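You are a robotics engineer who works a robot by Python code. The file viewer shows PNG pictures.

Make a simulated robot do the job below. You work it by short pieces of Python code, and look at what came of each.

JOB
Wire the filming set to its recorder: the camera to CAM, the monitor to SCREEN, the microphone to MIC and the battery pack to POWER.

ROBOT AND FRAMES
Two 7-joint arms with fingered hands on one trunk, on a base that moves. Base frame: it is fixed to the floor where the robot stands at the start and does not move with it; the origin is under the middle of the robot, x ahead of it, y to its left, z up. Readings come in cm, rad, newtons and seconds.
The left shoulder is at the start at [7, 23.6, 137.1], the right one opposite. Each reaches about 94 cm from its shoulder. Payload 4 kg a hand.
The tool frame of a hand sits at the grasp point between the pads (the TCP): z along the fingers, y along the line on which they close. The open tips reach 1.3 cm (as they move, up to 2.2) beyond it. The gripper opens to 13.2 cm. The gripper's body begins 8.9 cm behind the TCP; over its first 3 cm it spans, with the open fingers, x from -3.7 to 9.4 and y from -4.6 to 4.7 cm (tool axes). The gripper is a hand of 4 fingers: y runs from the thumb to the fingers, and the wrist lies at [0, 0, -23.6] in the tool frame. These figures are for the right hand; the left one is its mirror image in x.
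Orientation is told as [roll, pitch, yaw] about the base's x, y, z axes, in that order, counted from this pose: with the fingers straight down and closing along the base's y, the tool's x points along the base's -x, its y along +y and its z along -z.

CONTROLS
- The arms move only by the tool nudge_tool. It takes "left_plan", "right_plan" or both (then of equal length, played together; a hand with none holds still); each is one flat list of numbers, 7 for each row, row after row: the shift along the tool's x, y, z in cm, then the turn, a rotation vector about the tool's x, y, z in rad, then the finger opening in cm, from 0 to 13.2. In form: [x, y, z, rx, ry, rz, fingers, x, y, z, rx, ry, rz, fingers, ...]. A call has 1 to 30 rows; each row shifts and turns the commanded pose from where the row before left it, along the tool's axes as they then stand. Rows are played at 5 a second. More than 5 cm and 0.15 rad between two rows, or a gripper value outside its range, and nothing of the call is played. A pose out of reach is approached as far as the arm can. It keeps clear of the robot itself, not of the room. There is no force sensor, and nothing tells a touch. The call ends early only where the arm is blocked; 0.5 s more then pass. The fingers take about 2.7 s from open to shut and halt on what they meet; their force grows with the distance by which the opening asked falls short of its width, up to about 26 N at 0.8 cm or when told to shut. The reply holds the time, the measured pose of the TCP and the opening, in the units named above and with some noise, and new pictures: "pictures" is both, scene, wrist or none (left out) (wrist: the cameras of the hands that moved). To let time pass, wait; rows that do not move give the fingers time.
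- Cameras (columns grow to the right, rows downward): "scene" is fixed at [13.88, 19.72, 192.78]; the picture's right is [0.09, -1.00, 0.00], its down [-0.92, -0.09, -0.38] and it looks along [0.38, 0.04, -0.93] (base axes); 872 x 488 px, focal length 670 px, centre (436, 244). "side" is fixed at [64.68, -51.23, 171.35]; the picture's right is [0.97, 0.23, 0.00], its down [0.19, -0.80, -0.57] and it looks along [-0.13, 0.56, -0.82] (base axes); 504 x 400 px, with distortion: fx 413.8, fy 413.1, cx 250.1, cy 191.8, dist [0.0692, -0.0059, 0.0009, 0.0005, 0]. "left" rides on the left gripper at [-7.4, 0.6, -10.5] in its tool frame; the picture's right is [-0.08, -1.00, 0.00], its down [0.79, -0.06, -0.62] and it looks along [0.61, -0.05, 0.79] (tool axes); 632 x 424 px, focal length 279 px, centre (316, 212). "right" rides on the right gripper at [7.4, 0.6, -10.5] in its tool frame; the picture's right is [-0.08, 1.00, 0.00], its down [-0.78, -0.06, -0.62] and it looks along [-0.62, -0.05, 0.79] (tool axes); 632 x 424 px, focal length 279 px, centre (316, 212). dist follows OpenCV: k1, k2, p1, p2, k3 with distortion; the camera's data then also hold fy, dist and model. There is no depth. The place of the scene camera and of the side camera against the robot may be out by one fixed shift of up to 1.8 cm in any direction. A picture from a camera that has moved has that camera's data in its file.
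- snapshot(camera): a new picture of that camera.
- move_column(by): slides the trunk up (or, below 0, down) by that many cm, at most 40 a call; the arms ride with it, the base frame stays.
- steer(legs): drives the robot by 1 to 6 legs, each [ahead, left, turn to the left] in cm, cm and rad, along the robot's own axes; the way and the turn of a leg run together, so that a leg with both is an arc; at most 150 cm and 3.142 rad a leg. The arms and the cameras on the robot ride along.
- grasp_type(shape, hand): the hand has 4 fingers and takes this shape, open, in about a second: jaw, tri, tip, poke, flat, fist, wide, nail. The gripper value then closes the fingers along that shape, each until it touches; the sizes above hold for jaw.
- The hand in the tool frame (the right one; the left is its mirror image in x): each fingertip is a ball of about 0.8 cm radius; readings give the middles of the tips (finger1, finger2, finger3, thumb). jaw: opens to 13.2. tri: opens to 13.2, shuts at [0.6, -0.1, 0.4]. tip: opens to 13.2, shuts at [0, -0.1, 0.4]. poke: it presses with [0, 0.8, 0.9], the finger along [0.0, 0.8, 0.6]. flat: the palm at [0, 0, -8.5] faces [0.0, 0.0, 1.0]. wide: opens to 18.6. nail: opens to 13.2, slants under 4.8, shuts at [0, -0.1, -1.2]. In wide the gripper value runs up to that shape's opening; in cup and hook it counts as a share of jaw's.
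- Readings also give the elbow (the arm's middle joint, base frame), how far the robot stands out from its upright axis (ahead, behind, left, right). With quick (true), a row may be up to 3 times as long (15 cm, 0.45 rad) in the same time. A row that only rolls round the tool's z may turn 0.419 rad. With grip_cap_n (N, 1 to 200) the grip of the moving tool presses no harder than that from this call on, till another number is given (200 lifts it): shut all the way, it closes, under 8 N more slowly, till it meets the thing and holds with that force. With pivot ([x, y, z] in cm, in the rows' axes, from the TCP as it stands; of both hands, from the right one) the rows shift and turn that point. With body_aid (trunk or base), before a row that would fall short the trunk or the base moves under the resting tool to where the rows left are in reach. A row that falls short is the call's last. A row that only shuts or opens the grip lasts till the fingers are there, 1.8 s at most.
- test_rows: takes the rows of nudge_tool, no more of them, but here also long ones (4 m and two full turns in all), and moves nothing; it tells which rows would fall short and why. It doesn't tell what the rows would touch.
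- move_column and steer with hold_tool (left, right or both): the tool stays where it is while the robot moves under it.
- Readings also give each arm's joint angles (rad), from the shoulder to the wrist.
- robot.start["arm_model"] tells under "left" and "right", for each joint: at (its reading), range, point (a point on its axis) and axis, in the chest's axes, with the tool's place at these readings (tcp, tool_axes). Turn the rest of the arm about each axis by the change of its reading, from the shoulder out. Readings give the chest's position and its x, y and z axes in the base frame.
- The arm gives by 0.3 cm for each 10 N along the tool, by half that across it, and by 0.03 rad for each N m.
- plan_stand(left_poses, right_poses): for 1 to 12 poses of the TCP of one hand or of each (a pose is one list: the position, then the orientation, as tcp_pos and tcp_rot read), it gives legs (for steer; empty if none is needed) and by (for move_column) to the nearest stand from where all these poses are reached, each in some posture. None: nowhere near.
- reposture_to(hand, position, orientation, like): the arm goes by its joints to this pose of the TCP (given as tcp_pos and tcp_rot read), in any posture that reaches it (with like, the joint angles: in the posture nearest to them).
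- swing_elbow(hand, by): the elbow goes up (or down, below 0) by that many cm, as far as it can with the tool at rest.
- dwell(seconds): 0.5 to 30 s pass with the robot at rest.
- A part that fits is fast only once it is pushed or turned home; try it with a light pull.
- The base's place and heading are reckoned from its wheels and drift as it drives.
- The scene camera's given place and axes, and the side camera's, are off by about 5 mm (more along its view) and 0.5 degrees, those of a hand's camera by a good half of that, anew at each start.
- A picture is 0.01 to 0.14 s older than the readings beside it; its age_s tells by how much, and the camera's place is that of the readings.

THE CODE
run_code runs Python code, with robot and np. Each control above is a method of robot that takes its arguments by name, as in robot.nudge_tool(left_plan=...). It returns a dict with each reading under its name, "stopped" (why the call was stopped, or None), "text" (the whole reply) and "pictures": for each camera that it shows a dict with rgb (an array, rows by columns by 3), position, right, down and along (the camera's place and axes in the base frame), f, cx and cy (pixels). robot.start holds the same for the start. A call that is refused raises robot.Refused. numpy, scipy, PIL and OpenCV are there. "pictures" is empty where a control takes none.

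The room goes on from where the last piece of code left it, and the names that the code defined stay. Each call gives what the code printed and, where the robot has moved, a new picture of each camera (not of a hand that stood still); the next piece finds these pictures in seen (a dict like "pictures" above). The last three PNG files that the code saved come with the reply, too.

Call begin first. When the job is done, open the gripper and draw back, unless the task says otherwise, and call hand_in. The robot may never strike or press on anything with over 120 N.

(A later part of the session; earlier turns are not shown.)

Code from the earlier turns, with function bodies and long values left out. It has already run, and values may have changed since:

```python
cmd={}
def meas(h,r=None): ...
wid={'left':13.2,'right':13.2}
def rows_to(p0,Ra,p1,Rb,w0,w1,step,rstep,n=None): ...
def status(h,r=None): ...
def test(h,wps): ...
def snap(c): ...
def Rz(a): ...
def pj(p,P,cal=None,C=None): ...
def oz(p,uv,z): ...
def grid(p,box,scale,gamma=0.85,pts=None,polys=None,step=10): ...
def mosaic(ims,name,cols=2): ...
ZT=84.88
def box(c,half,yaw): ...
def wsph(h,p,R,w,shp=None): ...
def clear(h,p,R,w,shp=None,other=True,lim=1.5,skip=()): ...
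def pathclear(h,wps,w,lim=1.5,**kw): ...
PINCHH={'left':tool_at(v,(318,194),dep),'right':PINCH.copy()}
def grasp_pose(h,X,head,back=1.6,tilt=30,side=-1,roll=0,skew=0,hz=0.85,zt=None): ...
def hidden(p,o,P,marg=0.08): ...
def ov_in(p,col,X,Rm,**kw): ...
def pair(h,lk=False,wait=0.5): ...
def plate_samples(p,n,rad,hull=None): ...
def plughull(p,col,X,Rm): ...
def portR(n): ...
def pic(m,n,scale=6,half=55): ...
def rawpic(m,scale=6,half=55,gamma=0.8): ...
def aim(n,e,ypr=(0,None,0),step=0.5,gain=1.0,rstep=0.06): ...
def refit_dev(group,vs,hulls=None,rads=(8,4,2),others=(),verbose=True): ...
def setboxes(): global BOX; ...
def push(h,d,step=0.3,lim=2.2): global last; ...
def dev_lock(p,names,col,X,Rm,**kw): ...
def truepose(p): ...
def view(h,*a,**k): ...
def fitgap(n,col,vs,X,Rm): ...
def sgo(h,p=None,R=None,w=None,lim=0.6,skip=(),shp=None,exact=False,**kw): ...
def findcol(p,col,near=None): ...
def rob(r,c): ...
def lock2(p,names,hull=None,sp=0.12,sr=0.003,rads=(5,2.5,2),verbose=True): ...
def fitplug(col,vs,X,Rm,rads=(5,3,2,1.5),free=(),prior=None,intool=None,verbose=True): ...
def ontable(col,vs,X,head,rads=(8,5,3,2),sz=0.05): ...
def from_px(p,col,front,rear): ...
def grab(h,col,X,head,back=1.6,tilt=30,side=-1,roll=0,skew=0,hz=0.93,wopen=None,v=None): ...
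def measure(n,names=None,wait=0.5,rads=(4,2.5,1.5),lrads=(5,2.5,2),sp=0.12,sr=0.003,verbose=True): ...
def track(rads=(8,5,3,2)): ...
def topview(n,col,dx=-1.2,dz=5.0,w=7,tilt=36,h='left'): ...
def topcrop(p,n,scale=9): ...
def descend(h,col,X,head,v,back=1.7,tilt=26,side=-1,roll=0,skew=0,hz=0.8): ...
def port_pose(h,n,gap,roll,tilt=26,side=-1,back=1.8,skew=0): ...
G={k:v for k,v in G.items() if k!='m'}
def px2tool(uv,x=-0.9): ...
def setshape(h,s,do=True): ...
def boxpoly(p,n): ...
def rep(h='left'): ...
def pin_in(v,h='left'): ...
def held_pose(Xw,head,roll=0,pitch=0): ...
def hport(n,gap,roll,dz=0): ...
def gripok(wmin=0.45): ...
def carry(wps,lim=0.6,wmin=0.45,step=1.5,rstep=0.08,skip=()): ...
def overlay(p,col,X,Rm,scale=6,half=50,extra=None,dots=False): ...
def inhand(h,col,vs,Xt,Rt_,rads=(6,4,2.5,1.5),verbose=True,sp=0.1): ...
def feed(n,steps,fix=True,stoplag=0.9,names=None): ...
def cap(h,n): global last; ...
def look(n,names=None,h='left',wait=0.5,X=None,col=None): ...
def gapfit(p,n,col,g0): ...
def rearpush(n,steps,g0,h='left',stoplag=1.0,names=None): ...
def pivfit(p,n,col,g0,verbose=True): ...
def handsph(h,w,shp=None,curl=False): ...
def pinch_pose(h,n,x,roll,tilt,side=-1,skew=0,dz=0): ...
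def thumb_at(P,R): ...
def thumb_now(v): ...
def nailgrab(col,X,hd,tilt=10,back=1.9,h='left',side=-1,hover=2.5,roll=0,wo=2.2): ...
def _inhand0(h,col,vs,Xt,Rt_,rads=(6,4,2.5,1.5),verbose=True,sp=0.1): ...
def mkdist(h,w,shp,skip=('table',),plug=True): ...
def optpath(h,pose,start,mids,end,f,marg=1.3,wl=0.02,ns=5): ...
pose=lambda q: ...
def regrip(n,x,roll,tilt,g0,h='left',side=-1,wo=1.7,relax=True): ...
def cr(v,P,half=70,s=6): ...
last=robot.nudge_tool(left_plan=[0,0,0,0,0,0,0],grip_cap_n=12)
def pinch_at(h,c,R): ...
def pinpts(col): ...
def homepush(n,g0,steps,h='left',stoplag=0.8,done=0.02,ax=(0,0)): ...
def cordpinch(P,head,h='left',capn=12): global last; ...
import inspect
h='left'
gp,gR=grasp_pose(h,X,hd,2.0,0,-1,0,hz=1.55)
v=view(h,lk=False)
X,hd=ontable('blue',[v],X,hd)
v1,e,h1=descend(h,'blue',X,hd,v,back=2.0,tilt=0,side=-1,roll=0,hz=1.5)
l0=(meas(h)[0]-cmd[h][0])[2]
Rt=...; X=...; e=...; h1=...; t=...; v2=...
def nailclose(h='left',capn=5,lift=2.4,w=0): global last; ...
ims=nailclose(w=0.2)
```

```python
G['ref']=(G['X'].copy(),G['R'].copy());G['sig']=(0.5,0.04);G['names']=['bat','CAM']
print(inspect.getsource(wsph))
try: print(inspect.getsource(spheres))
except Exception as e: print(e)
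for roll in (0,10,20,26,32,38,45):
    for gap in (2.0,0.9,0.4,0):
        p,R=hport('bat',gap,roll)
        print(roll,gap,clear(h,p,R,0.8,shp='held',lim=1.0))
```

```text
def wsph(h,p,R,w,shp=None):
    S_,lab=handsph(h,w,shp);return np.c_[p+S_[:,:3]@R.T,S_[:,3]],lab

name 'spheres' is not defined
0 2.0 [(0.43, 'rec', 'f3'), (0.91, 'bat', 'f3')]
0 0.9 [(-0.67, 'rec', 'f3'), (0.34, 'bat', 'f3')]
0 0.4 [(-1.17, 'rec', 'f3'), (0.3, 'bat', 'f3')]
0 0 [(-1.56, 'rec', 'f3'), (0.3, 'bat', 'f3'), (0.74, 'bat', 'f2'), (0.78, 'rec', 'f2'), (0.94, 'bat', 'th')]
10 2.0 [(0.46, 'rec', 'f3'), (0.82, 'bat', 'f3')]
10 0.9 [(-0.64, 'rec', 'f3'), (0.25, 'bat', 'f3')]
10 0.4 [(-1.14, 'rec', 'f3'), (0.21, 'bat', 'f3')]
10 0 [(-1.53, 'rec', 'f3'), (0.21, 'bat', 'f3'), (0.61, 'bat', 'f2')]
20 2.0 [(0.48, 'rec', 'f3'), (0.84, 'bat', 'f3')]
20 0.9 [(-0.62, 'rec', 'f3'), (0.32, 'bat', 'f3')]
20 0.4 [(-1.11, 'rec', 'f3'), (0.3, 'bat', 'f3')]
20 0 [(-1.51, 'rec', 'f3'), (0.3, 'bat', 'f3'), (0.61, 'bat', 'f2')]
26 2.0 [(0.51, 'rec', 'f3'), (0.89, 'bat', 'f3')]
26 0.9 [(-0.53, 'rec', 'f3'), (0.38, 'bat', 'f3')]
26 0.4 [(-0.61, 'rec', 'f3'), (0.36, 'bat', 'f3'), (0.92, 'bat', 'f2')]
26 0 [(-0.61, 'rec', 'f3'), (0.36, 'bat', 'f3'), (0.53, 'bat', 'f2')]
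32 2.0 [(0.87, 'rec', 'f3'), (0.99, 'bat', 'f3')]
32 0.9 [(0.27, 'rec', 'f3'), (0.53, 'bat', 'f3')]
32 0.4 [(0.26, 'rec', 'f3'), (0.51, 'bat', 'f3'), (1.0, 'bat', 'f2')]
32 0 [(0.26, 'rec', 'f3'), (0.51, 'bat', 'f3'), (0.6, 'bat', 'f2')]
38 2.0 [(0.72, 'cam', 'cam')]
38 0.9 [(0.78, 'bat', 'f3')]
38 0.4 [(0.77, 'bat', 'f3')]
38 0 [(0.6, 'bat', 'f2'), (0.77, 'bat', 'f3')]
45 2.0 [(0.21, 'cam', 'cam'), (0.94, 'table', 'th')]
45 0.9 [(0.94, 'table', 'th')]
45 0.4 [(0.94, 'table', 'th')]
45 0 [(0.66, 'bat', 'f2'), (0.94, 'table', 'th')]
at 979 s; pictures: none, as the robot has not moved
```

```python
redL=np.array([61.77,48.93,ZT+.55]);BOX['redL']=box(redL-Rz(95)[:,0]*1.3,(2.4,1.05,.55),95)
for roll in (32,34,36,38):
    for gap in (4,3,2.0,1.4,0.9,0):
        p,R=hport('bat',gap,roll)
        print(roll,gap,clear(h,p,R,0.8,shp='held',lim=1.6))
```

```text
32 4 [(0.61, 'cam', 'cam'), (1.03, 'handle', 'cam')]
32 3 [(0.71, 'cam', 'cam'), (1.28, 'redL', 'th')]
32 2.0 [(0.87, 'rec', 'f3'), (0.99, 'bat', 'f3'), (1.07, 'redL', 'th'), (1.13, 'cam', 'cam')]
32 1.4 [(0.46, 'rec', 'f3'), (0.67, 'bat', 'f3'), (1.07, 'redL', 'th'), (1.5, 'cam', 'cam')]
32 0.9 [(0.27, 'rec', 'f3'), (0.53, 'bat', 'f3'), (1.07, 'redL', 'th'), (1.49, 'bat', 'f2')]
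32 0 [(0.26, 'rec', 'f3'), (0.51, 'bat', 'f3'), (0.6, 'bat', 'f2'), (1.07, 'bat', 'th'), (1.07, 'redL', 'th'), (1.45, 'bat', 'palm')]
34 4 [(0.45, 'cam', 'cam'), (1.03, 'handle', 'cam')]
34 3 [(0.56, 'cam', 'cam'), (1.16, 'redL', 'th')]
34 2.0 [(0.93, 'redL', 'th'), (1.0, 'cam', 'cam'), (1.06, 'bat', 'f3'), (1.06, 'rec', 'f3')]
34 1.4 [(0.7, 'rec', 'f3'), (0.75, 'bat', 'f3'), (0.93, 'redL', 'th'), (1.38, 'cam', 'cam')]
34 0.9 [(0.55, 'rec', 'f3'), (0.61, 'bat', 'f3'), (0.93, 'redL', 'th'), (1.5, 'bat', 'f2'), (1.53, 'bat', 'palm')]
34 0 [(0.54, 'rec', 'f3'), (0.6, 'bat', 'f2'), (0.6, 'bat', 'f3'), (0.93, 'redL', 'th'), (1.07, 'bat', 'th'), (1.37, 'bat', 'palm')]
36 4 [(0.28, 'cam', 'cam'), (1.02, 'handle', 'cam')]
36 3 [(0.39, 'cam', 'cam'), (1.03, 'redL', 'th')]
36 2.0 [(0.79, 'redL', 'th'), (0.86, 'cam', 'cam'), (1.15, 'bat', 'f3'), (1.26, 'rec', 'f3')]
36 1.4 [(0.79, 'redL', 'th'), (0.86, 'bat', 'f3'), (0.95, 'rec', 'f3'), (1.26, 'cam', 'cam')]
36 0.9 [(0.73, 'bat', 'f3'), (0.79, 'redL', 'th'), (0.82, 'rec', 'f3'), (1.48, 'bat', 'palm'), (1.5, 'bat', 'f2')]
36 0 [(0.6, 'bat', 'f2'), (0.72, 'bat', 'f3'), (0.79, 'redL', 'th'), (0.81, 'rec', 'f3'), (1.07, 'bat', 'th'), (1.3, 'bat', 'palm')]
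38 4 [(0.1, 'cam', 'cam'), (1.02, 'handle', 'cam'), (1.48, 'redL', 'th')]
38 3 [(0.22, 'cam', 'cam'), (0.86, 'redL', 'th')]
38 2.0 [(0.61, 'redL', 'th'), (0.72, 'cam', 'cam'), (1.19, 'bat', 'f3'), (1.48, 'rec', 'f3')]
38 1.4 [(0.61, 'redL', 'th'), (0.9, 'bat', 'f3'), (1.13, 'cam', 'cam'), (1.2, 'rec', 'f3')]
38 0.9 [(0.61, 'redL', 'th'), (0.78, 'bat', 'f3'), (1.09, 'rec', 'f3'), (1.44, 'bat', 'palm'), (1.5, 'bat', 'f2'), (1.52, 'cam', 'cam')]
38 0 [(0.6, 'bat', 'f2'), (0.61, 'redL', 'th'), (0.77, 'bat', 'f3'), (1.07, 'bat', 'th'), (1.08, 'rec', 'f3'), (1.27, 'bat', 'palm')]
at 979 s; pictures: none, as the robot has not moved
```

```python
wps=[held_pose((51.8,6.8,96),-89),held_pose((48,13,106),-75),held_pose((43,24,114),-40),held_pose((45,32,113),0),held_pose((54,37,104),2.9,15),hport('bat',2.2,32,dz=5),hport('bat',1.5,34)]
print(test(h,wps))
print(pathclear(h,wps,0.8,lim=2,shp='held'))
print({k:v for k,v in last.items() if 'chest' in k or 'column' in k})
```

```text
12 left hand would fall short: row 5, 6 (row 5: joint 4, 5 at its end (1 is at the shoulder); short by 3.4 cm and 0.157 rad; another posture of the arm reaches the last pose; with body_aid the robot looks for a place from which the rows are in reach)
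left fingertips at the last pose, as now bent (base frame): [[60.7, 33.8, 93.0], [62.3, 40.8, 90.0], [65.3, 34.2, 92.8], [62.1, 42.9, 88.7]]
{'stopped': None, 'text': 'left hand would fall short: row 5, 6 (row 5: joint 4, 5 at its end (1 is at the shoulder); short by 3.4 cm and 0.157 rad; another posture of the arm reaches the last pose; with body_aid the robot looks for a place from which the rows are in reach)\nleft fingertips at the last pose, as now bent (base frame): [[60.7, 33.8, 93.0], [62.3, 40.8, 90.0], [65.3, 34.2, 92.8], [62.1, 42.9, 88.7]]', 'left hand would fall short': 'row 5, 6 (row 5: joint 4, 5 at its end (1 is at the shoulder); short by 3.4 cm and 0.157 rad; another posture of the arm reaches the last pose; with body_aid the robot looks for a place from which the rows are in reach)', 'left fingertips at the last pose, as now bent (base frame)': [[60.7, 33.8, 93.0], [62.3, 40.8, 90.0], [65.3, 34.2, 92.8], [62.1, 42.9, 88.7]], 'pictures': {}}
[(0.75, 'rec', 'f3'), (0.79, 'bat', 'f3'), (0.93, 'redL', 'th'), (1.09, 'table', 'f1'), (1.09, 'table', 'f3'), (1.31, 'cam', 'cam'), (1.76, 'bat', 'palm'), (1.9, 'table', 'f2'), (1.98, 'table', 'th')]
{'chest position': [8.46, -0.46, 136.85], 'chest axes': [[1.0, -0.0086, -0.0036], [0.0086, 1.0, 0.0007], [0.0036, -0.0007, 1.0]]}
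at 979 s; pictures: scene, side
```

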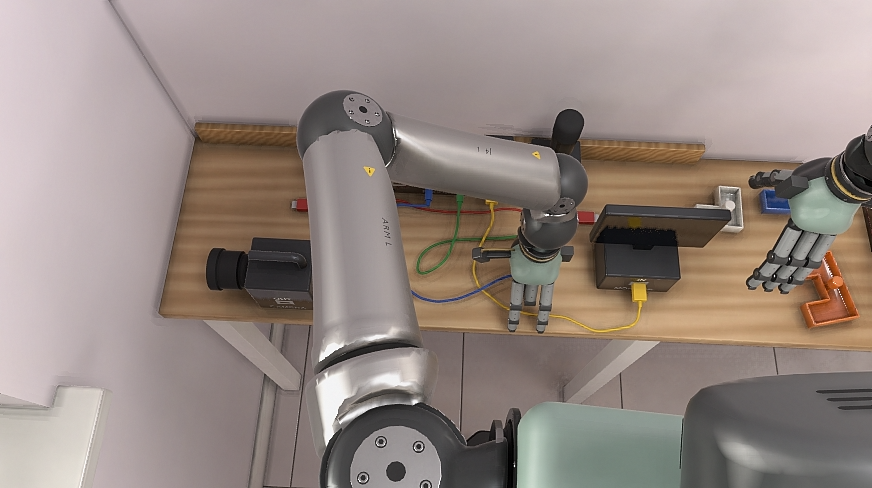

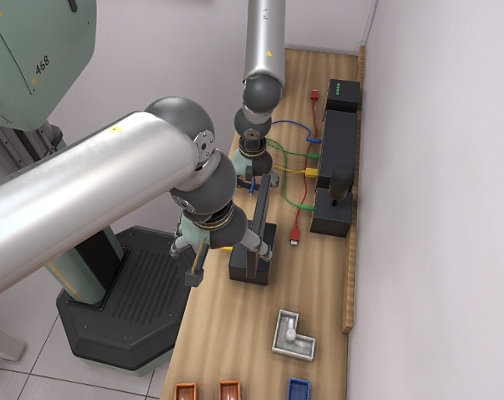

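```python
def tst(h,wps):
    p0,Ra=cmd[h];rows=[]
    for p1,Rb in wps:
        p1=np.array(p1,float)
        rows+=rows_to(p0,Ra,p1,Rb,wid[h],wid[h],12,0.5);p0,Ra=p1,Rb
    r=robot.test_rows(**{h+'_plan':[float(x) for r in rows for x in r]})
    print(len(rows),r['text'].split('\n')[0]);return r['text'].startswith('every')
for a,b in [((48,22,112),(49,31,114)),((49,20,116),(50,30,118)),((47,22,108),(47,31,108)),((51,20,118),(52,30,120))]:
    wps=[held_pose((51.8,6.8,96),-89),held_pose((49,12,106),-75),held_pose(a,-40),held_pose(b,0),held_pose((55,37,104),2.9,15),hport('bat',2.2,32,dz=5),hport('bat',1.5,34)]
    tst(h,wps)
```

```text
11 every row is in reach
11 every row is in reach
10 every row is in reach
11 every row is in reach
at 979 s; pictures: scene, side
```

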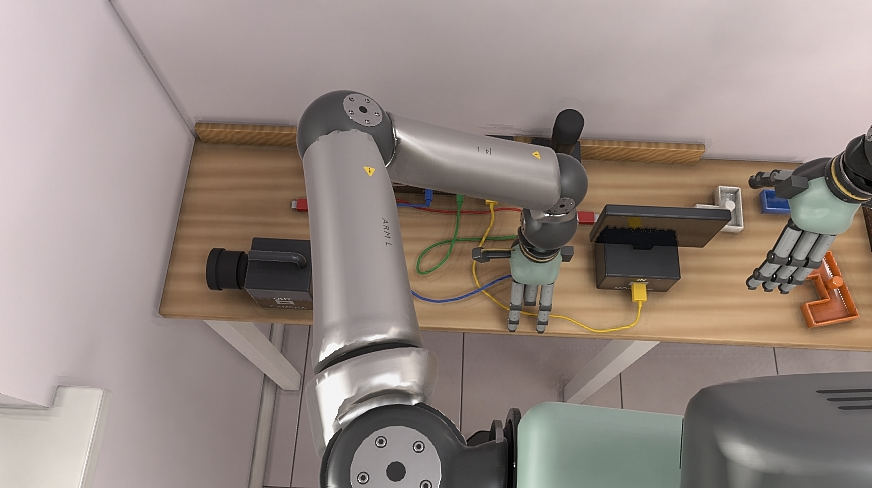

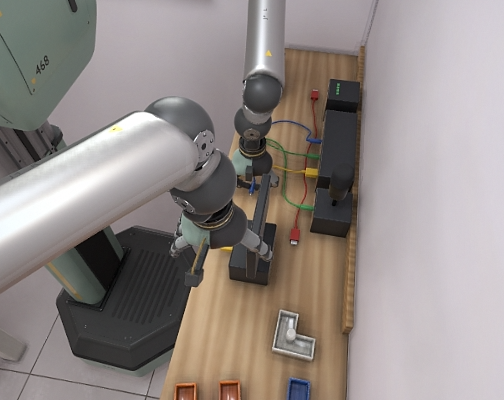

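```python
ps=carry([held_pose((51.8,6.8,96),-89),held_pose((49,12,106),-75),held_pose((49,20,116),-40)],skip=('table',))
mosaic([grid(p,(200,100,440,300),2) for p in ps],'a.png',cols=3)
```

```text
tip [52.03  5.99 96.16] ypr [-88.34  -0.39   0.2 ] d [-0.02  0.01  0.06] n [94]
   w 0.8 t 980.3
tip [ 49.4  11.3 106.2] ypr [-74.29  -0.83   0.25] d [-0.04  0.02  0.09] n [94]
   w 0.8 t 982.2
tip [ 49.83  19.32 116.18] ypr [-39.06  -1.32   0.35] d [-0.03  0.02  0.09] n [97]
   w 0.8 t 985.1
at 985 s; pictures: scene, left, side, a.png
```

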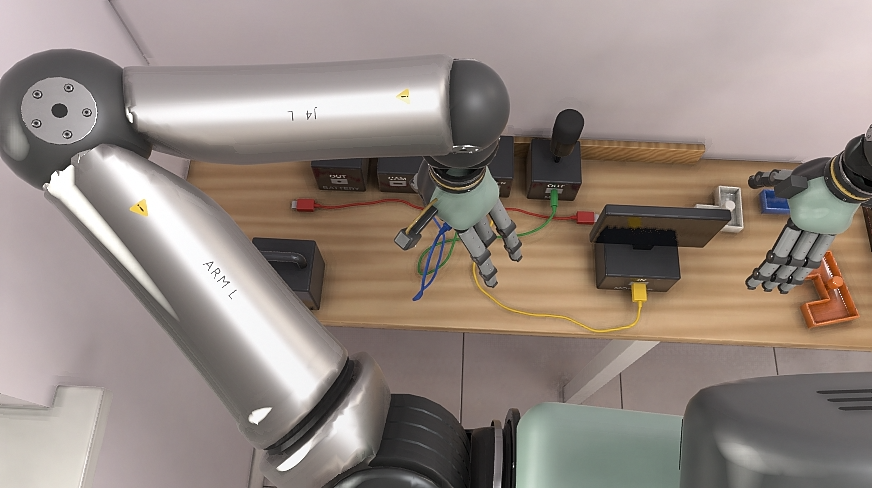

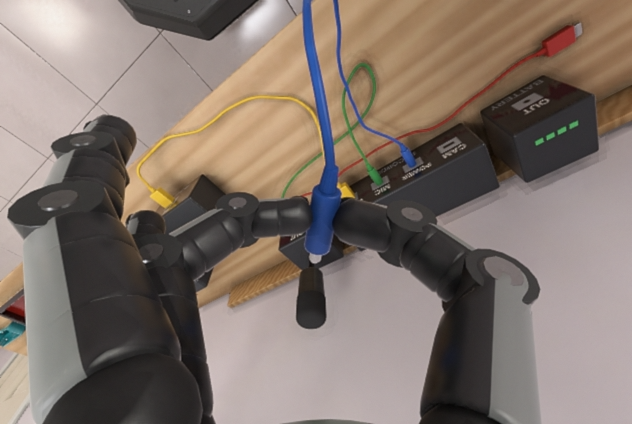

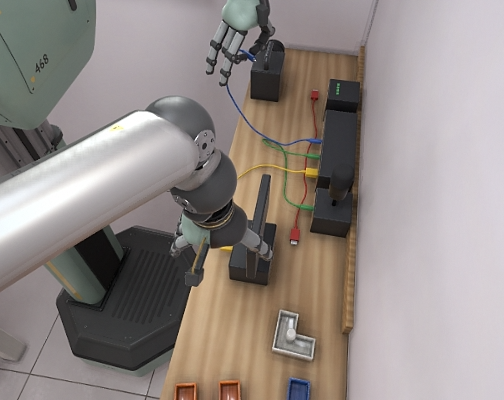

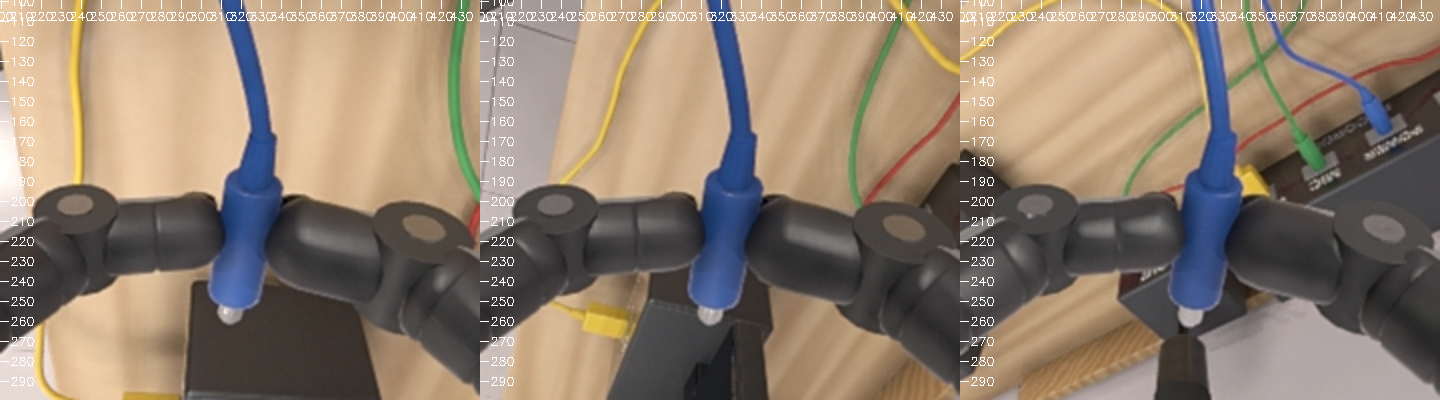

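```python
status(h)
ps=[]
for wp in [held_pose((50,23,113),-20),held_pose((50,27,110),-5),held_pose((51,31,106),2)]:
    if last['left_elbow'][1]>56 if 'left_elbow' in last else False: print('elbow');break
    ps+=carry([wp]);status(h)
mosaic([grid(p,(0,0,632,424),1.1) for p in ps],'a.png',cols=2)
```

```text
left t 985.1 pos [ 47.48  21.08 115.4 ] rot [-0.01, 0.017, 2.491] w 0.8 err [-0.02  0.02  0.23] rerr [ 0.1 -0.4 -0.1] elb [35.18, 46.99, 152.92] q [2.299, 0.834, -2.077, 2.367, -1.272, 0.347, 0.824]  
tip [ 50.86  22.7  113.05] ypr [-20.12   0.49   0.5 ] d [-0.05  0.01  0.11] n [91]
   w 0.8 t 986.7
left t 986.7 pos [ 48.37  23.45 112.15] rot [-0.015, -0.007, 2.824] w 0.8 err [ 0.14 -0.02  0.07] rerr [ 0.5 -0.2  0. ] elb [35.62, 47.79, 150.95] q [2.234, 0.869, -2.142, 2.325, -1.276, 0.269, 1.065]  
tip [ 50.86  27.05 109.91] ypr [-5.08  0.52  0.33] d [-0.04  0.02  0.09] n [92]
   w 0.8 t 988.1
left t 988.1 pos [ 48.25  27.12 109.17] rot [-0.011, -0.004, 3.082] w 0.8 err [0.08 0.13 0.09] rerr [ 0.3 -0.2 -0.2] elb [34.22, 50.46, 148.09] q [2.182, 0.976, -2.197, 2.306, -1.288, 0.175, 1.199]  
tip [ 52.02  31.21 105.98] ypr [1.86 0.46 0.23] d [-0.05  0.02  0.09] n [94]
   w 0.8 t 989.3
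left t 989.3 pos [ 49.22  30.93 105.05] rot [-0.012, -0.006, -3.077] w 0.8 err [ 0.03  0.16 -0.03] rerr [ 0.4 -0.1 -0.1] elb [33.02, 52.08, 145.59] q [2.128, 1.052, -2.279, 2.222, -1.251, 0.082, 1.161]  
Traceback (most recent call last):
  File "code191", line 6, in <module>
    mosaic([grid(p,(0,0,632,424),1.1) for p in ps],'a.png',cols=2)
            ~~~~^^^^^^^^^^^^^^^^^^^^^
  File "code22", line 5, in grid
    im=np.array(Image.fromarray(p['rgb']).crop((x0,y0,x1,y1)).resize(((x1-x0)*scale,(y1-y0)*scale),Image.BICUBIC))
                ~~~~~~~~~~~~~~~~~~~~~~~~~~~~~~~~~~~~~~~~~~~~~~~~~~~~^^^^^^^^^^^^^^^^^^^^^^^^^^^^^^^^^^^^^^^^^^^^^
TypeError: 'float' object cannot be interpreted as an integer
at 989 s; pictures: scene, left, side
```

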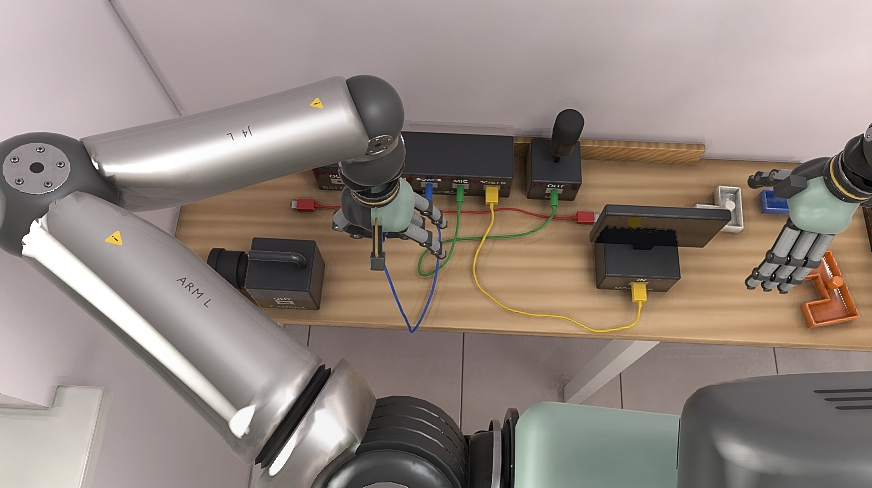

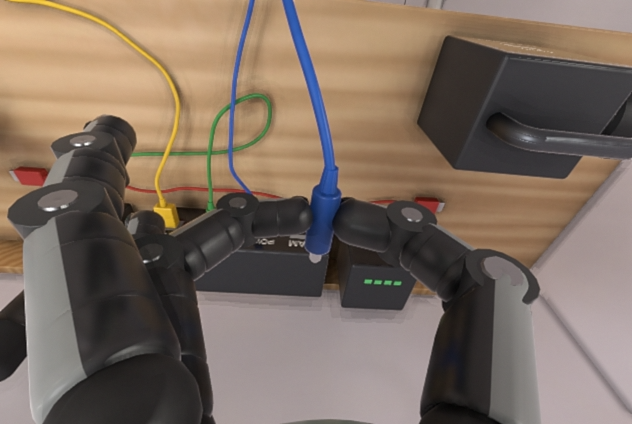

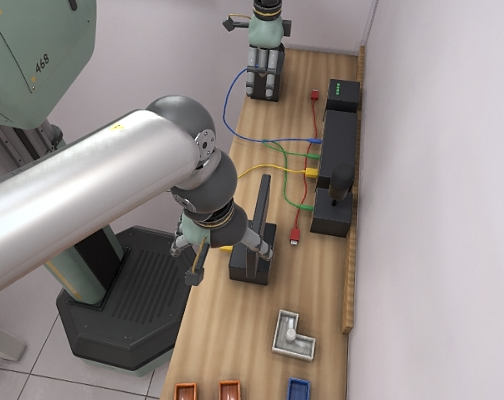

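```python
vc=view(h,lk=False)
pts=[];c,hf,Rb=BOX['cam']
for sx in(-1,1):
    for sy in(-1,1):
        for sz in(-1,1): pts.append(pj(vc,c+Rb@(hf*[sx,sy,sz]))[0])
print(np.round(pts,1))
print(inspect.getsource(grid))
mosaic([grid(vc,(400,10,632,200),6,gamma=0.6,pts=pts)],'a.png',cols=1)
```

```text
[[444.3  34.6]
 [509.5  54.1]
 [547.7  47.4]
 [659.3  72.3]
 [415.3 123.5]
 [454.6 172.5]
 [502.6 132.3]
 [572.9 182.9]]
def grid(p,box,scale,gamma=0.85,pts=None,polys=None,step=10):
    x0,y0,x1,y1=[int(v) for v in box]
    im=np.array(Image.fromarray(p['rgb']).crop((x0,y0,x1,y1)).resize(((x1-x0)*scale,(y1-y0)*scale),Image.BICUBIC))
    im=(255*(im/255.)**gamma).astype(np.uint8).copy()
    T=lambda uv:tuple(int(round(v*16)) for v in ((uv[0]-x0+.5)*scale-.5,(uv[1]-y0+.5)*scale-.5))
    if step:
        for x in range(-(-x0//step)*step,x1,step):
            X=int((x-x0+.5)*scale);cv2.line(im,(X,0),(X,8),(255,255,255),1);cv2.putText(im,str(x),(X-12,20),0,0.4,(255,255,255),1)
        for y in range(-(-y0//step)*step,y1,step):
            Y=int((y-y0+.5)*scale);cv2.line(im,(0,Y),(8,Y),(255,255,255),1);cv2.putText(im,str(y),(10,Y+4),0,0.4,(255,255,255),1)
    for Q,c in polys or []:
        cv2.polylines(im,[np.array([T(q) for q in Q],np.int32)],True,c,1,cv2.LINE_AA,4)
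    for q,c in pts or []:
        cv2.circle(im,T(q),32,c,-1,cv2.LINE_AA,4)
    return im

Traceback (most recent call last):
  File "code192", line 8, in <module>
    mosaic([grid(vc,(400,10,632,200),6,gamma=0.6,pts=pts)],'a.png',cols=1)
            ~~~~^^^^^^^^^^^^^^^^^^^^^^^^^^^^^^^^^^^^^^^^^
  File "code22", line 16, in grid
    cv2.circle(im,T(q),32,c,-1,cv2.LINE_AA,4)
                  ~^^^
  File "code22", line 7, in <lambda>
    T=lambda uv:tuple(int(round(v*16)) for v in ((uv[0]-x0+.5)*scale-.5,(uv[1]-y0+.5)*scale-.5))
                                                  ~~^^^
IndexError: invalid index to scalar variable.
at 990 s; pictures: scene, side
```

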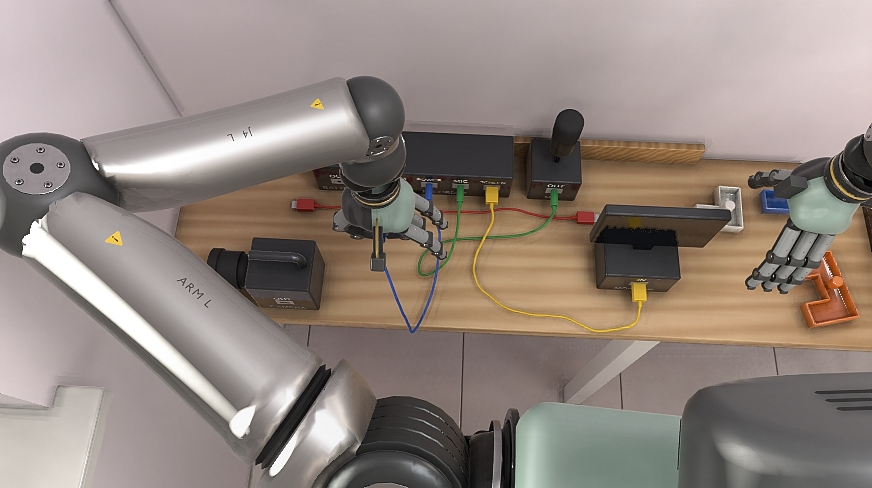

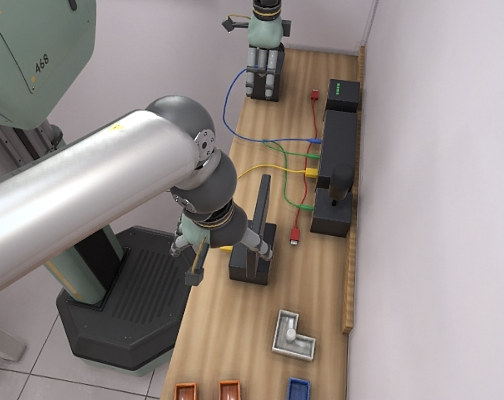

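```python
mosaic([grid(vc,(400,10,632,200),6,gamma=0.6,pts=[(q,(0,255,255)) for q in pts])],'a.png',cols=1)
```

```text
at 990 s; pictures: a.png
```

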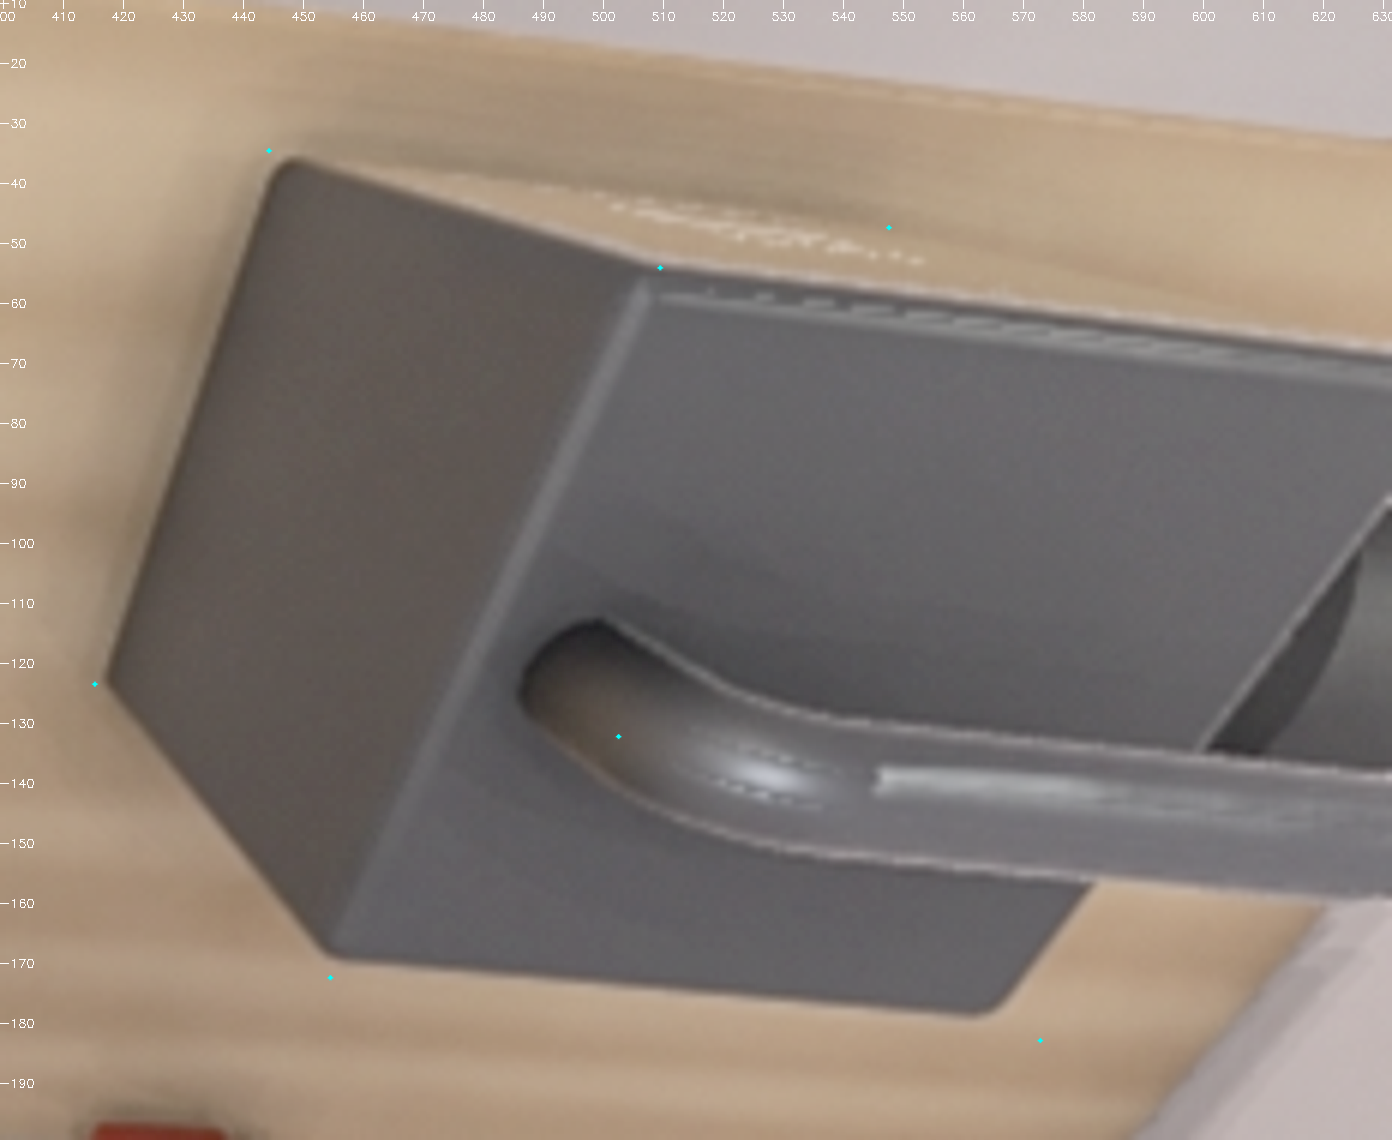

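```python
ps=[]
for wp in [held_pose((55,36,102),2.9,8),held_pose((59,39,98),2.9,18),held_pose((62,40.5,95.5),2.9,26),hport('bat',2.0,33,dz=4)]:
    if last['left_elbow'][1]>59: print('elbow');break
    ps+=carry([wp],lim=1.0);status(h)
```

```text
tip [ 55.94  36.1  102.06] ypr [ 2.76 -0.34 -7.57] d [-0.04  0.02  0.08] n [92]
   w 0.8 t 991.4
left t 991.4 pos [ 53.29  35.86 101.23] rot [0.13, 0.005, -3.061] w 0.8 err [0.07 0.24 0.12] rerr [ 0.3 -0.4 -0. ] elb [29.77, 54.66, 140.73] q [1.981, 1.203, -2.225, 1.977, -1.168, 0.11, 0.826]  
tip [60.09 39.12 98.26] ypr [  2.72   0.09 -17.68] d [-0.03  0.02  0.06] n [91]
   w 0.8 t 993.5
left t 993.5 pos [57.33 38.41 97.47] rot [0.302, -0.001, -3.063] w 0.8 err [ 0.1  -0.06  0.29] rerr [ 0.4 -0.3 -0.1] elb [30.55, 54.24, 138.58] q [1.74, 1.201, -2.114, 1.67, -1.021, 0.281, 0.571]  
tip [63.07 40.69 95.56] ypr [  2.68   0.01 -25.64] d [-0.06  0.02  0.08] n [92]
   w 0.8 t 994.6
left t 994.6 pos [60.5  39.95 95.02] rot [0.443, -0.01, -3.066] w 0.8 err [0.27 0.09 0.27] rerr [ 0.3 -0.  -0.2] elb [32.83, 53.41, 136.99] q [1.625, 1.126, -2.108, 1.415, -0.906, 0.503, 0.45]  
tip [64.46 41.35 93.11] ypr [  0.83  -0.58 -32.76] d [-0.05 -0.04  0.05] n [88]
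   w 0.8 t 995.7
left t 995.7 pos [61.71 40.86 92.35] rot [0.568, -0.006, -3.067] w 0.8 err [0.1  0.14 0.16] rerr [ 0.2 -0.5 -0. ] elb [34.66, 52.1, 134.66] q [1.501, 1.061, -2.101, 1.211, -0.799, 0.703, 0.377]
at 996 s; pictures: scene, left, side
```

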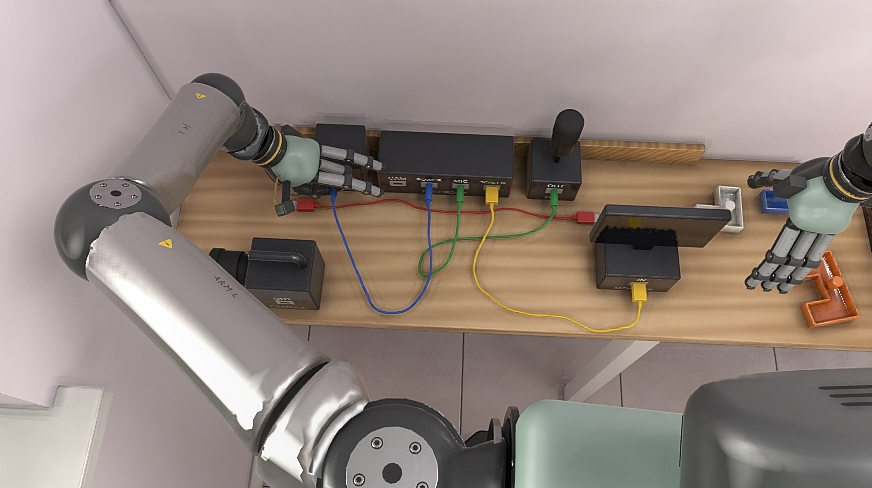

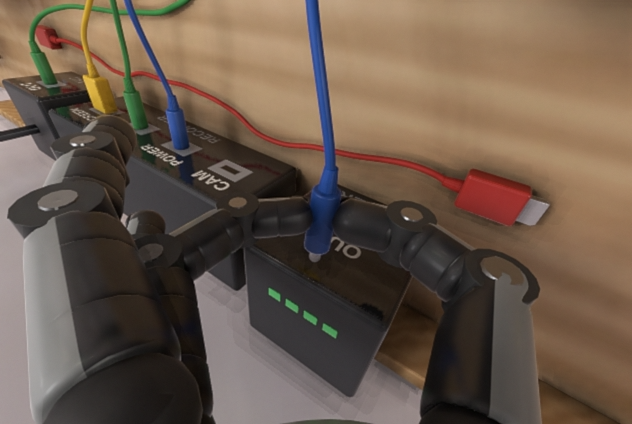

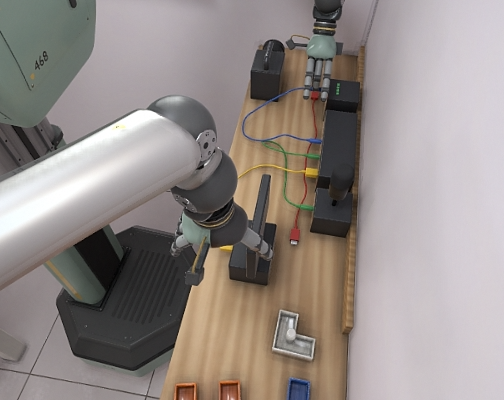

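```python
ps=carry([hport('bat',2.1,34,dz=1.8)],lim=0.6)
m=measure('bat');ims=[pic(m,'bat')]
ps=carry([hport('bat',2.1,34,dz=0)],lim=0.6)
m=measure('bat');ims.append(pic(m,'bat'));rep(h)
mosaic(ims,'a.png')
```

```text
tip [64.26 41.55 90.77] ypr [  3.2   -0.27 -33.65] d [-0.03 -0.03  0.04] n [88]
   w 0.8 t 996.5
  lock {'bat': 24, 'CAM': 43} dv [0.06 0.06 0.12] [0.08 0.02 0.  ] med 0.05
t 997.0 tip [-1.05  0.13  2.01] front [-1.98  0.12  2.  ] ypr [  0.5  -0.4 -33.5] pinch in plug [-1.89 -0.1   0.23] n 87 w 0.8 lag [0.1  0.15 0.19]
tip [64.3  41.37 89.02] ypr [  2.29  -0.6  -33.78] d [ 0.   -0.04  0.  ] n [88]
   w 0.8 t 997.7
  lock {'bat': 44, 'CAM': 33} dv [0.06 0.07 0.09] [0.18 0.04 0.17] med 0.07
t 999.0 tip [-0.97  0.01  0.2 ] front [-1.9   0.01  0.19] ypr [ -0.   -0.4 -33.6] pinch in plug [-1.93 -0.1   0.28] n 85 w 0.8 lag [0.16 0.04 0.3 ]
t 999.0 lag [0.16 0.05 0.3 ] tips [[-2.28, 8.18, 0.1], [-0.05, 1.05, -1.19], [2.27, 8.2, 0.23], [-0.06, -1.41, -1.25]] w 0.8
at 999 s; pictures: scene, left, side, a.png
```

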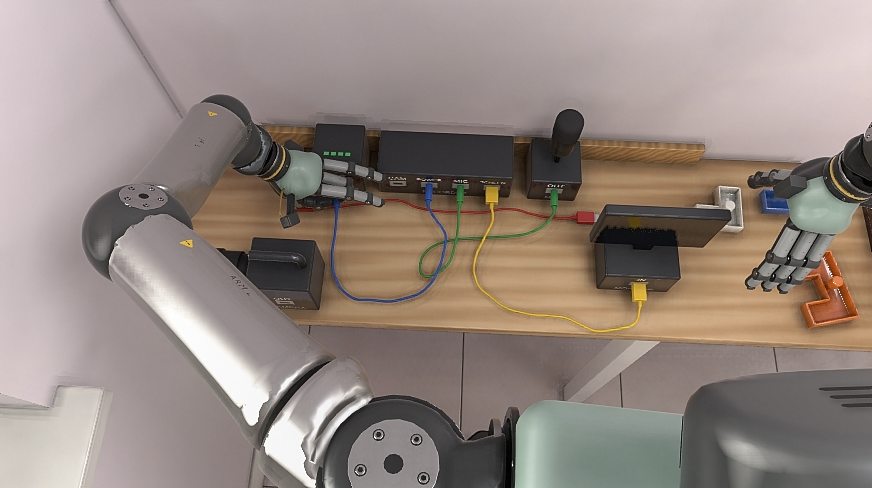

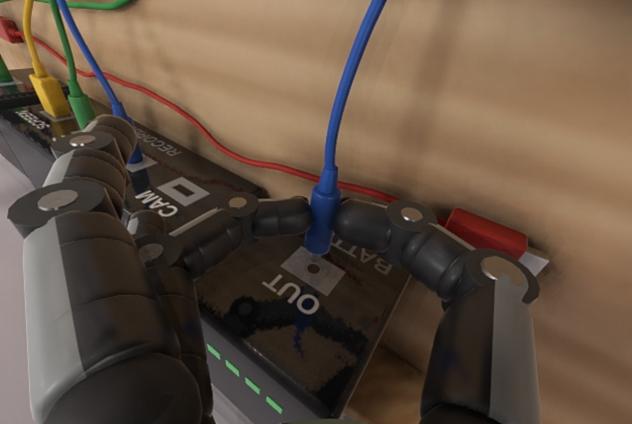

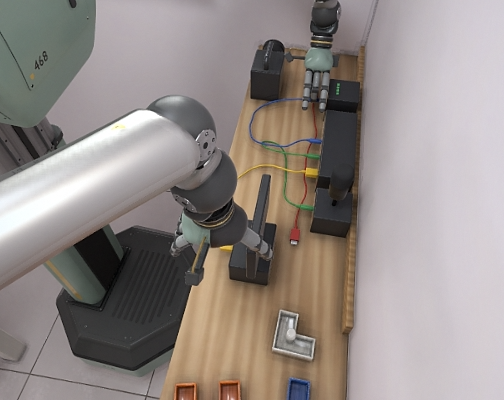

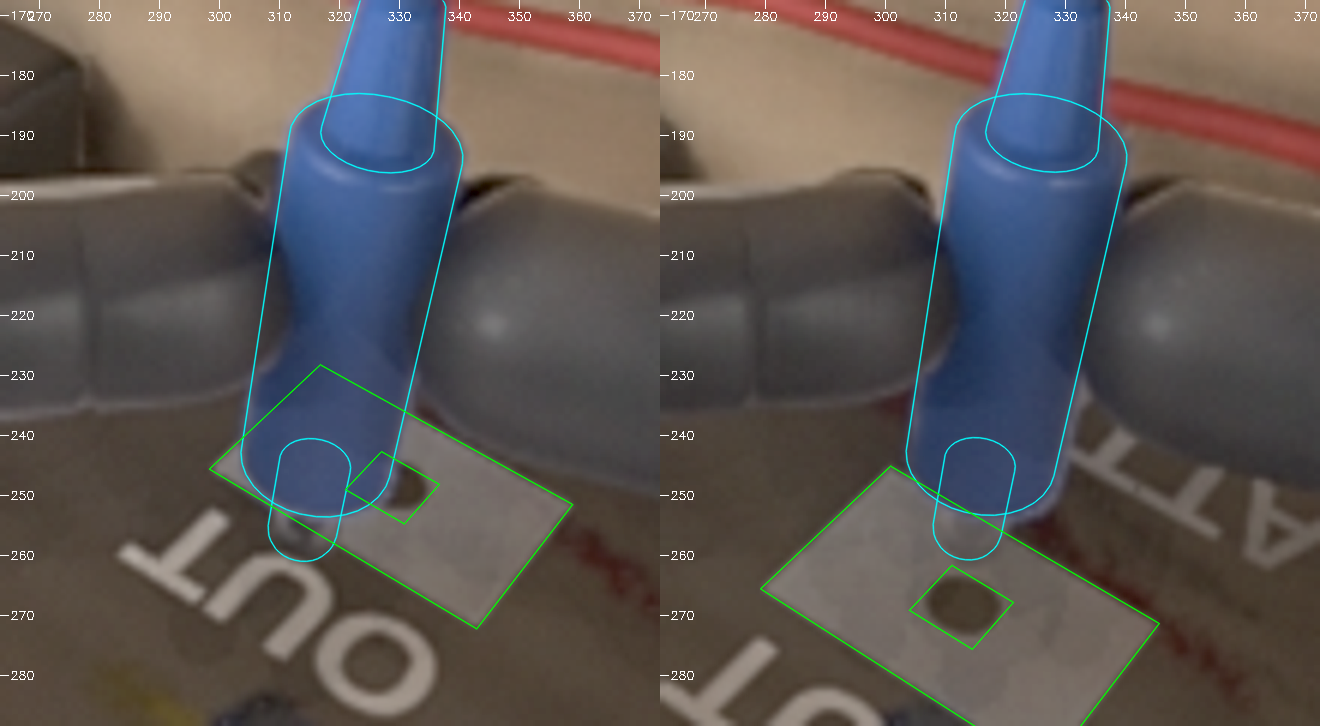

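```python
aim('bat',(-0.45,0,0),ypr=(0,0,0));m=measure('bat');ims=[pic(m,'bat',scale=5,half=60)]
if np.abs(m['e'][1:]).max()>0.06:
    aim('bat',(-0.35,0,0),ypr=(0,0,0));m=measure('bat')
ims+=feed('bat',[0.2,0.2,0.2],stoplag=0.35)
mosaic(ims,'a.png',cols=2)
```

```text
lock {'bat': 40, 'CAM': 49} dv [-0.03 -0.11  0.1 ] [0.18 0.08 0.03] med 0.08
t 1000.2 tip [-0.5   0.09  0.03] front [-1.43  0.08  0.03] ypr [  0.2   0.1 -33.7] pinch in plug [-1.92 -0.1   0.26] n 79 w 0.8 lag [0.13 0.21 0.31]
  lock {'bat': 41, 'CAM': 49} dv [ 0.01 -0.04  0.12] [0.14 0.05 0.06] med 0.07
t 1001.2 tip [-0.42  0.    0.03] front [-1.35  0.    0.03] ypr [  0.    0.  -33.8] pinch in plug [-1.92 -0.1   0.26] n 81 w 0.8 lag [0.06 0.14 0.09]
t 1002.1 tip [-0.36  0.1  -0.01] front [-1.29  0.09 -0.01] ypr [0.6 0.4] inhand [ 1.82 -0.1  -0.88] w 0.8 lag [-0.03  0.18  0.33] dv [ 0.07 -0.04  0.16]
t 1003.0 tip [-0.26  0.08 -0.05] front [-1.19  0.08 -0.05] ypr [0.5 0.3] inhand [ 1.82 -0.11 -0.87] w 0.8 lag [-0.19  0.16  0.18] dv [-0.03 -0.04 -0.07]
t 1003.9 tip [-0.21  0.02  0.  ] front [-1.14  0.02  0.01] ypr [0.1 0.3] inhand [ 1.81 -0.11 -0.88] w 0.8 lag [-0.32  0.19  0.18] dv [-0.08 -0.06  0.07]
at 1004 s; pictures: scene, left, side, a.png
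```

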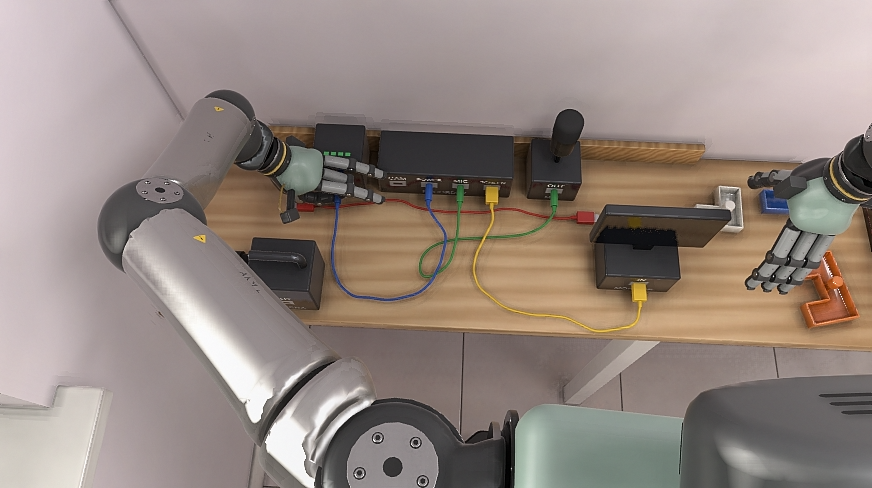

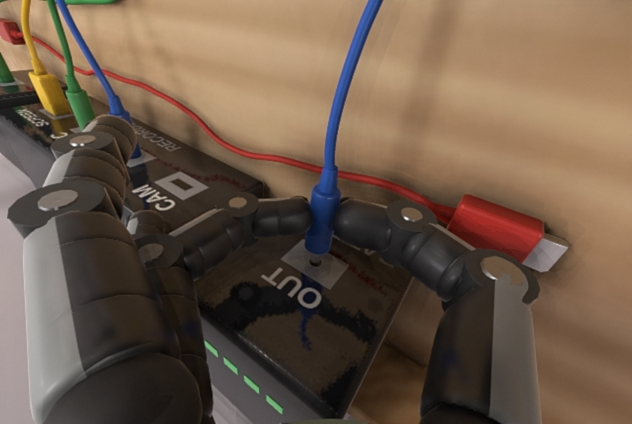

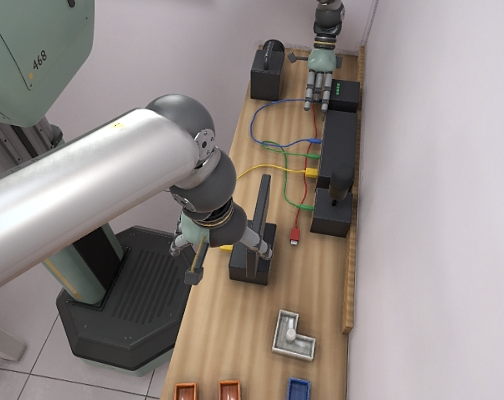

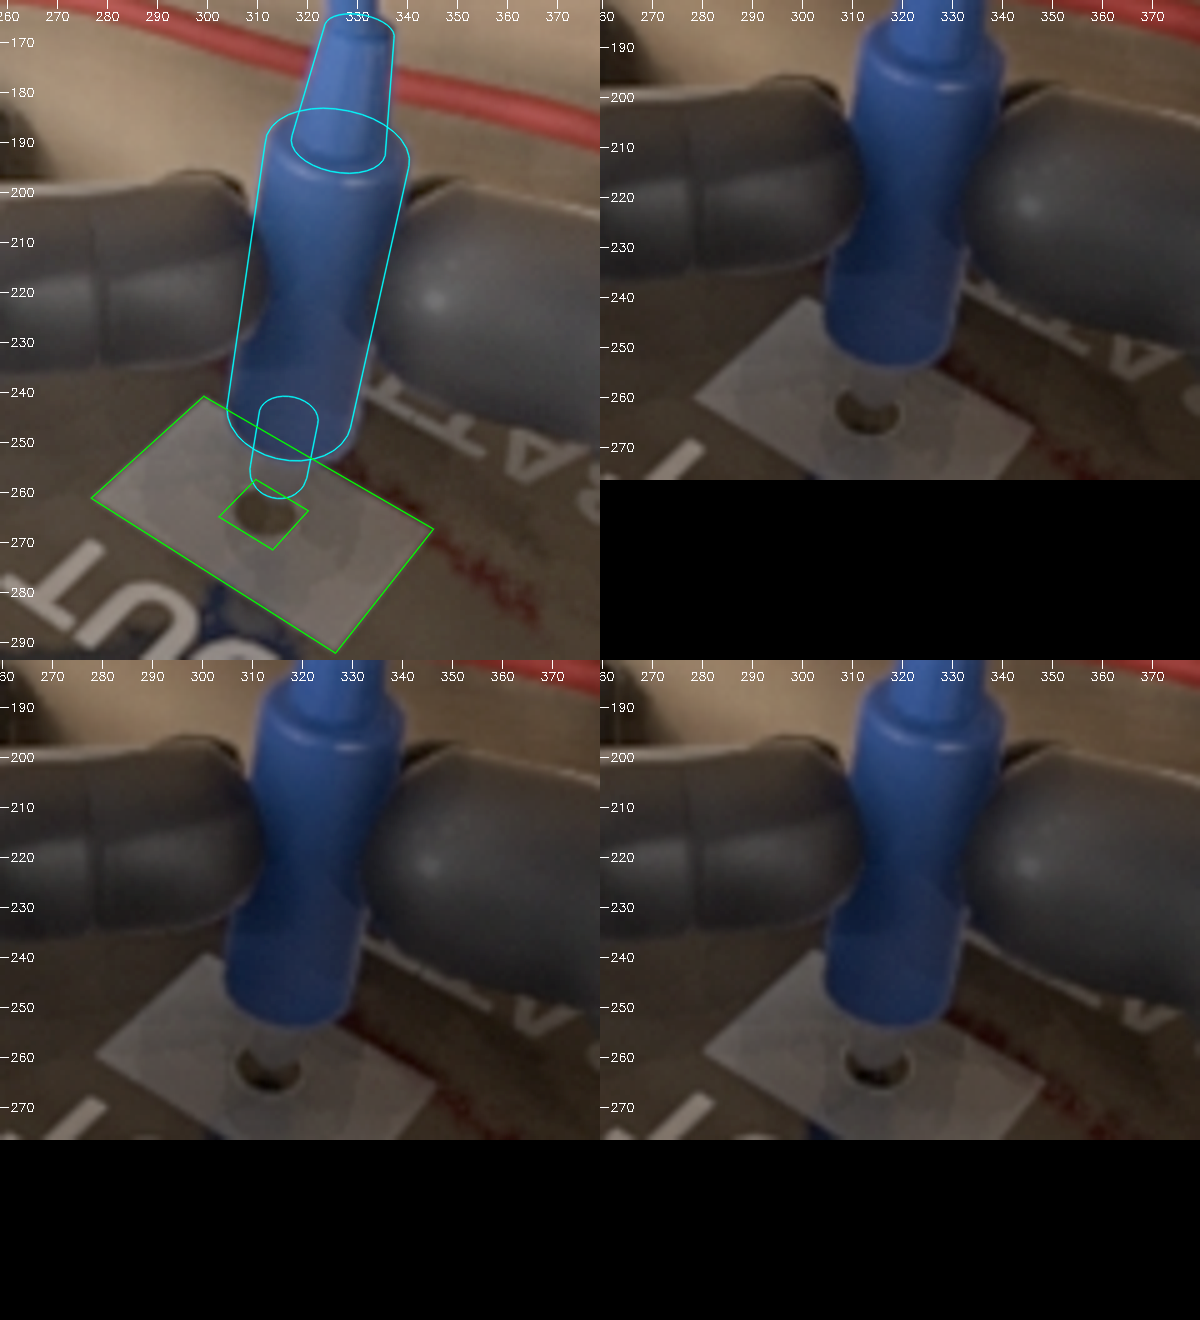

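```python
rep(h);print(last['text'][:1500])
t,Rt=G['m']['t'],G['m']['Rt']
print(clear(h,t,Rt,0.8,shp='held',lim=1.6))
s=snap('side');sc=snap('scene')
mosaic([grid(s,(285,40,375,130),8,gamma=0.6),grid(sc,(300,130,410,230),7,gamma=0.6),grid(G['m']['p'],(90,140,270,320),4,gamma=0.5)],'a.png',cols=2)
```

```text
t 1003.9 lag [-0.33  0.17  0.18] tips [[-2.28, 8.18, 0.1], [-0.05, 1.05, -1.19], [2.24, 8.25, 0.22], [-0.06, -1.41, -1.25]] w 0.8
time_s: 1003.9
left_tcp_pos: [62.45, 40.77, 88.2]
left_tcp_rot: [0.592, -0.015, -3.068]
left_width: 0.8
left_shape: nail
left_fingertips: [[-2.28, 8.18, 0.1], [-0.05, 1.05, -1.19], [2.24, 8.25, 0.22], [-0.06, -1.41, -1.25]]
left_joint angles: [1.37, 0.963, -2.087, 1.04, -0.716, 0.787, 0.368]
left_elbow: [36.62, 50.0, 131.63]
right_tcp_pos: [52.89, -20.05, 110.06]
right_tcp_rot: [-0.003, -0.17, 1.606]
right_width: 13.18
right_shape: jaw
right_fingertips: [[2.33, 7.47, 0.69], [-0.05, 7.43, 0.51], [-2.28, 7.39, 0.63], [0.01, -7.5, 0.44]]
right_joint angles: [1.946, 0.89, -1.927, 2.121, -1.236, 0.229, -0.38]
right_elbow: [37.5, -48.98, 145.44]
trunk travel left (down, up): [-85.5, 8.5]
robot x, y, heading: [7.74, 0.19, -0.009]
stands out: [58.4, 28.8, 60.7, 56.1]
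chest position: [8.17, -0.09, 137.45]
chest axes: [[1.0, -0.0084, -0.0016], [0.0084, 1.0, -0.0009], [0.0016, 0.0009, 1.0]]
[(0.64, 'rec', 'f3'), (0.68, 'bat', 'f3'), (0.89, 'redL', 'th'), (1.53, 'bat', 'palm')]
at 1004 s; pictures: a.png
```

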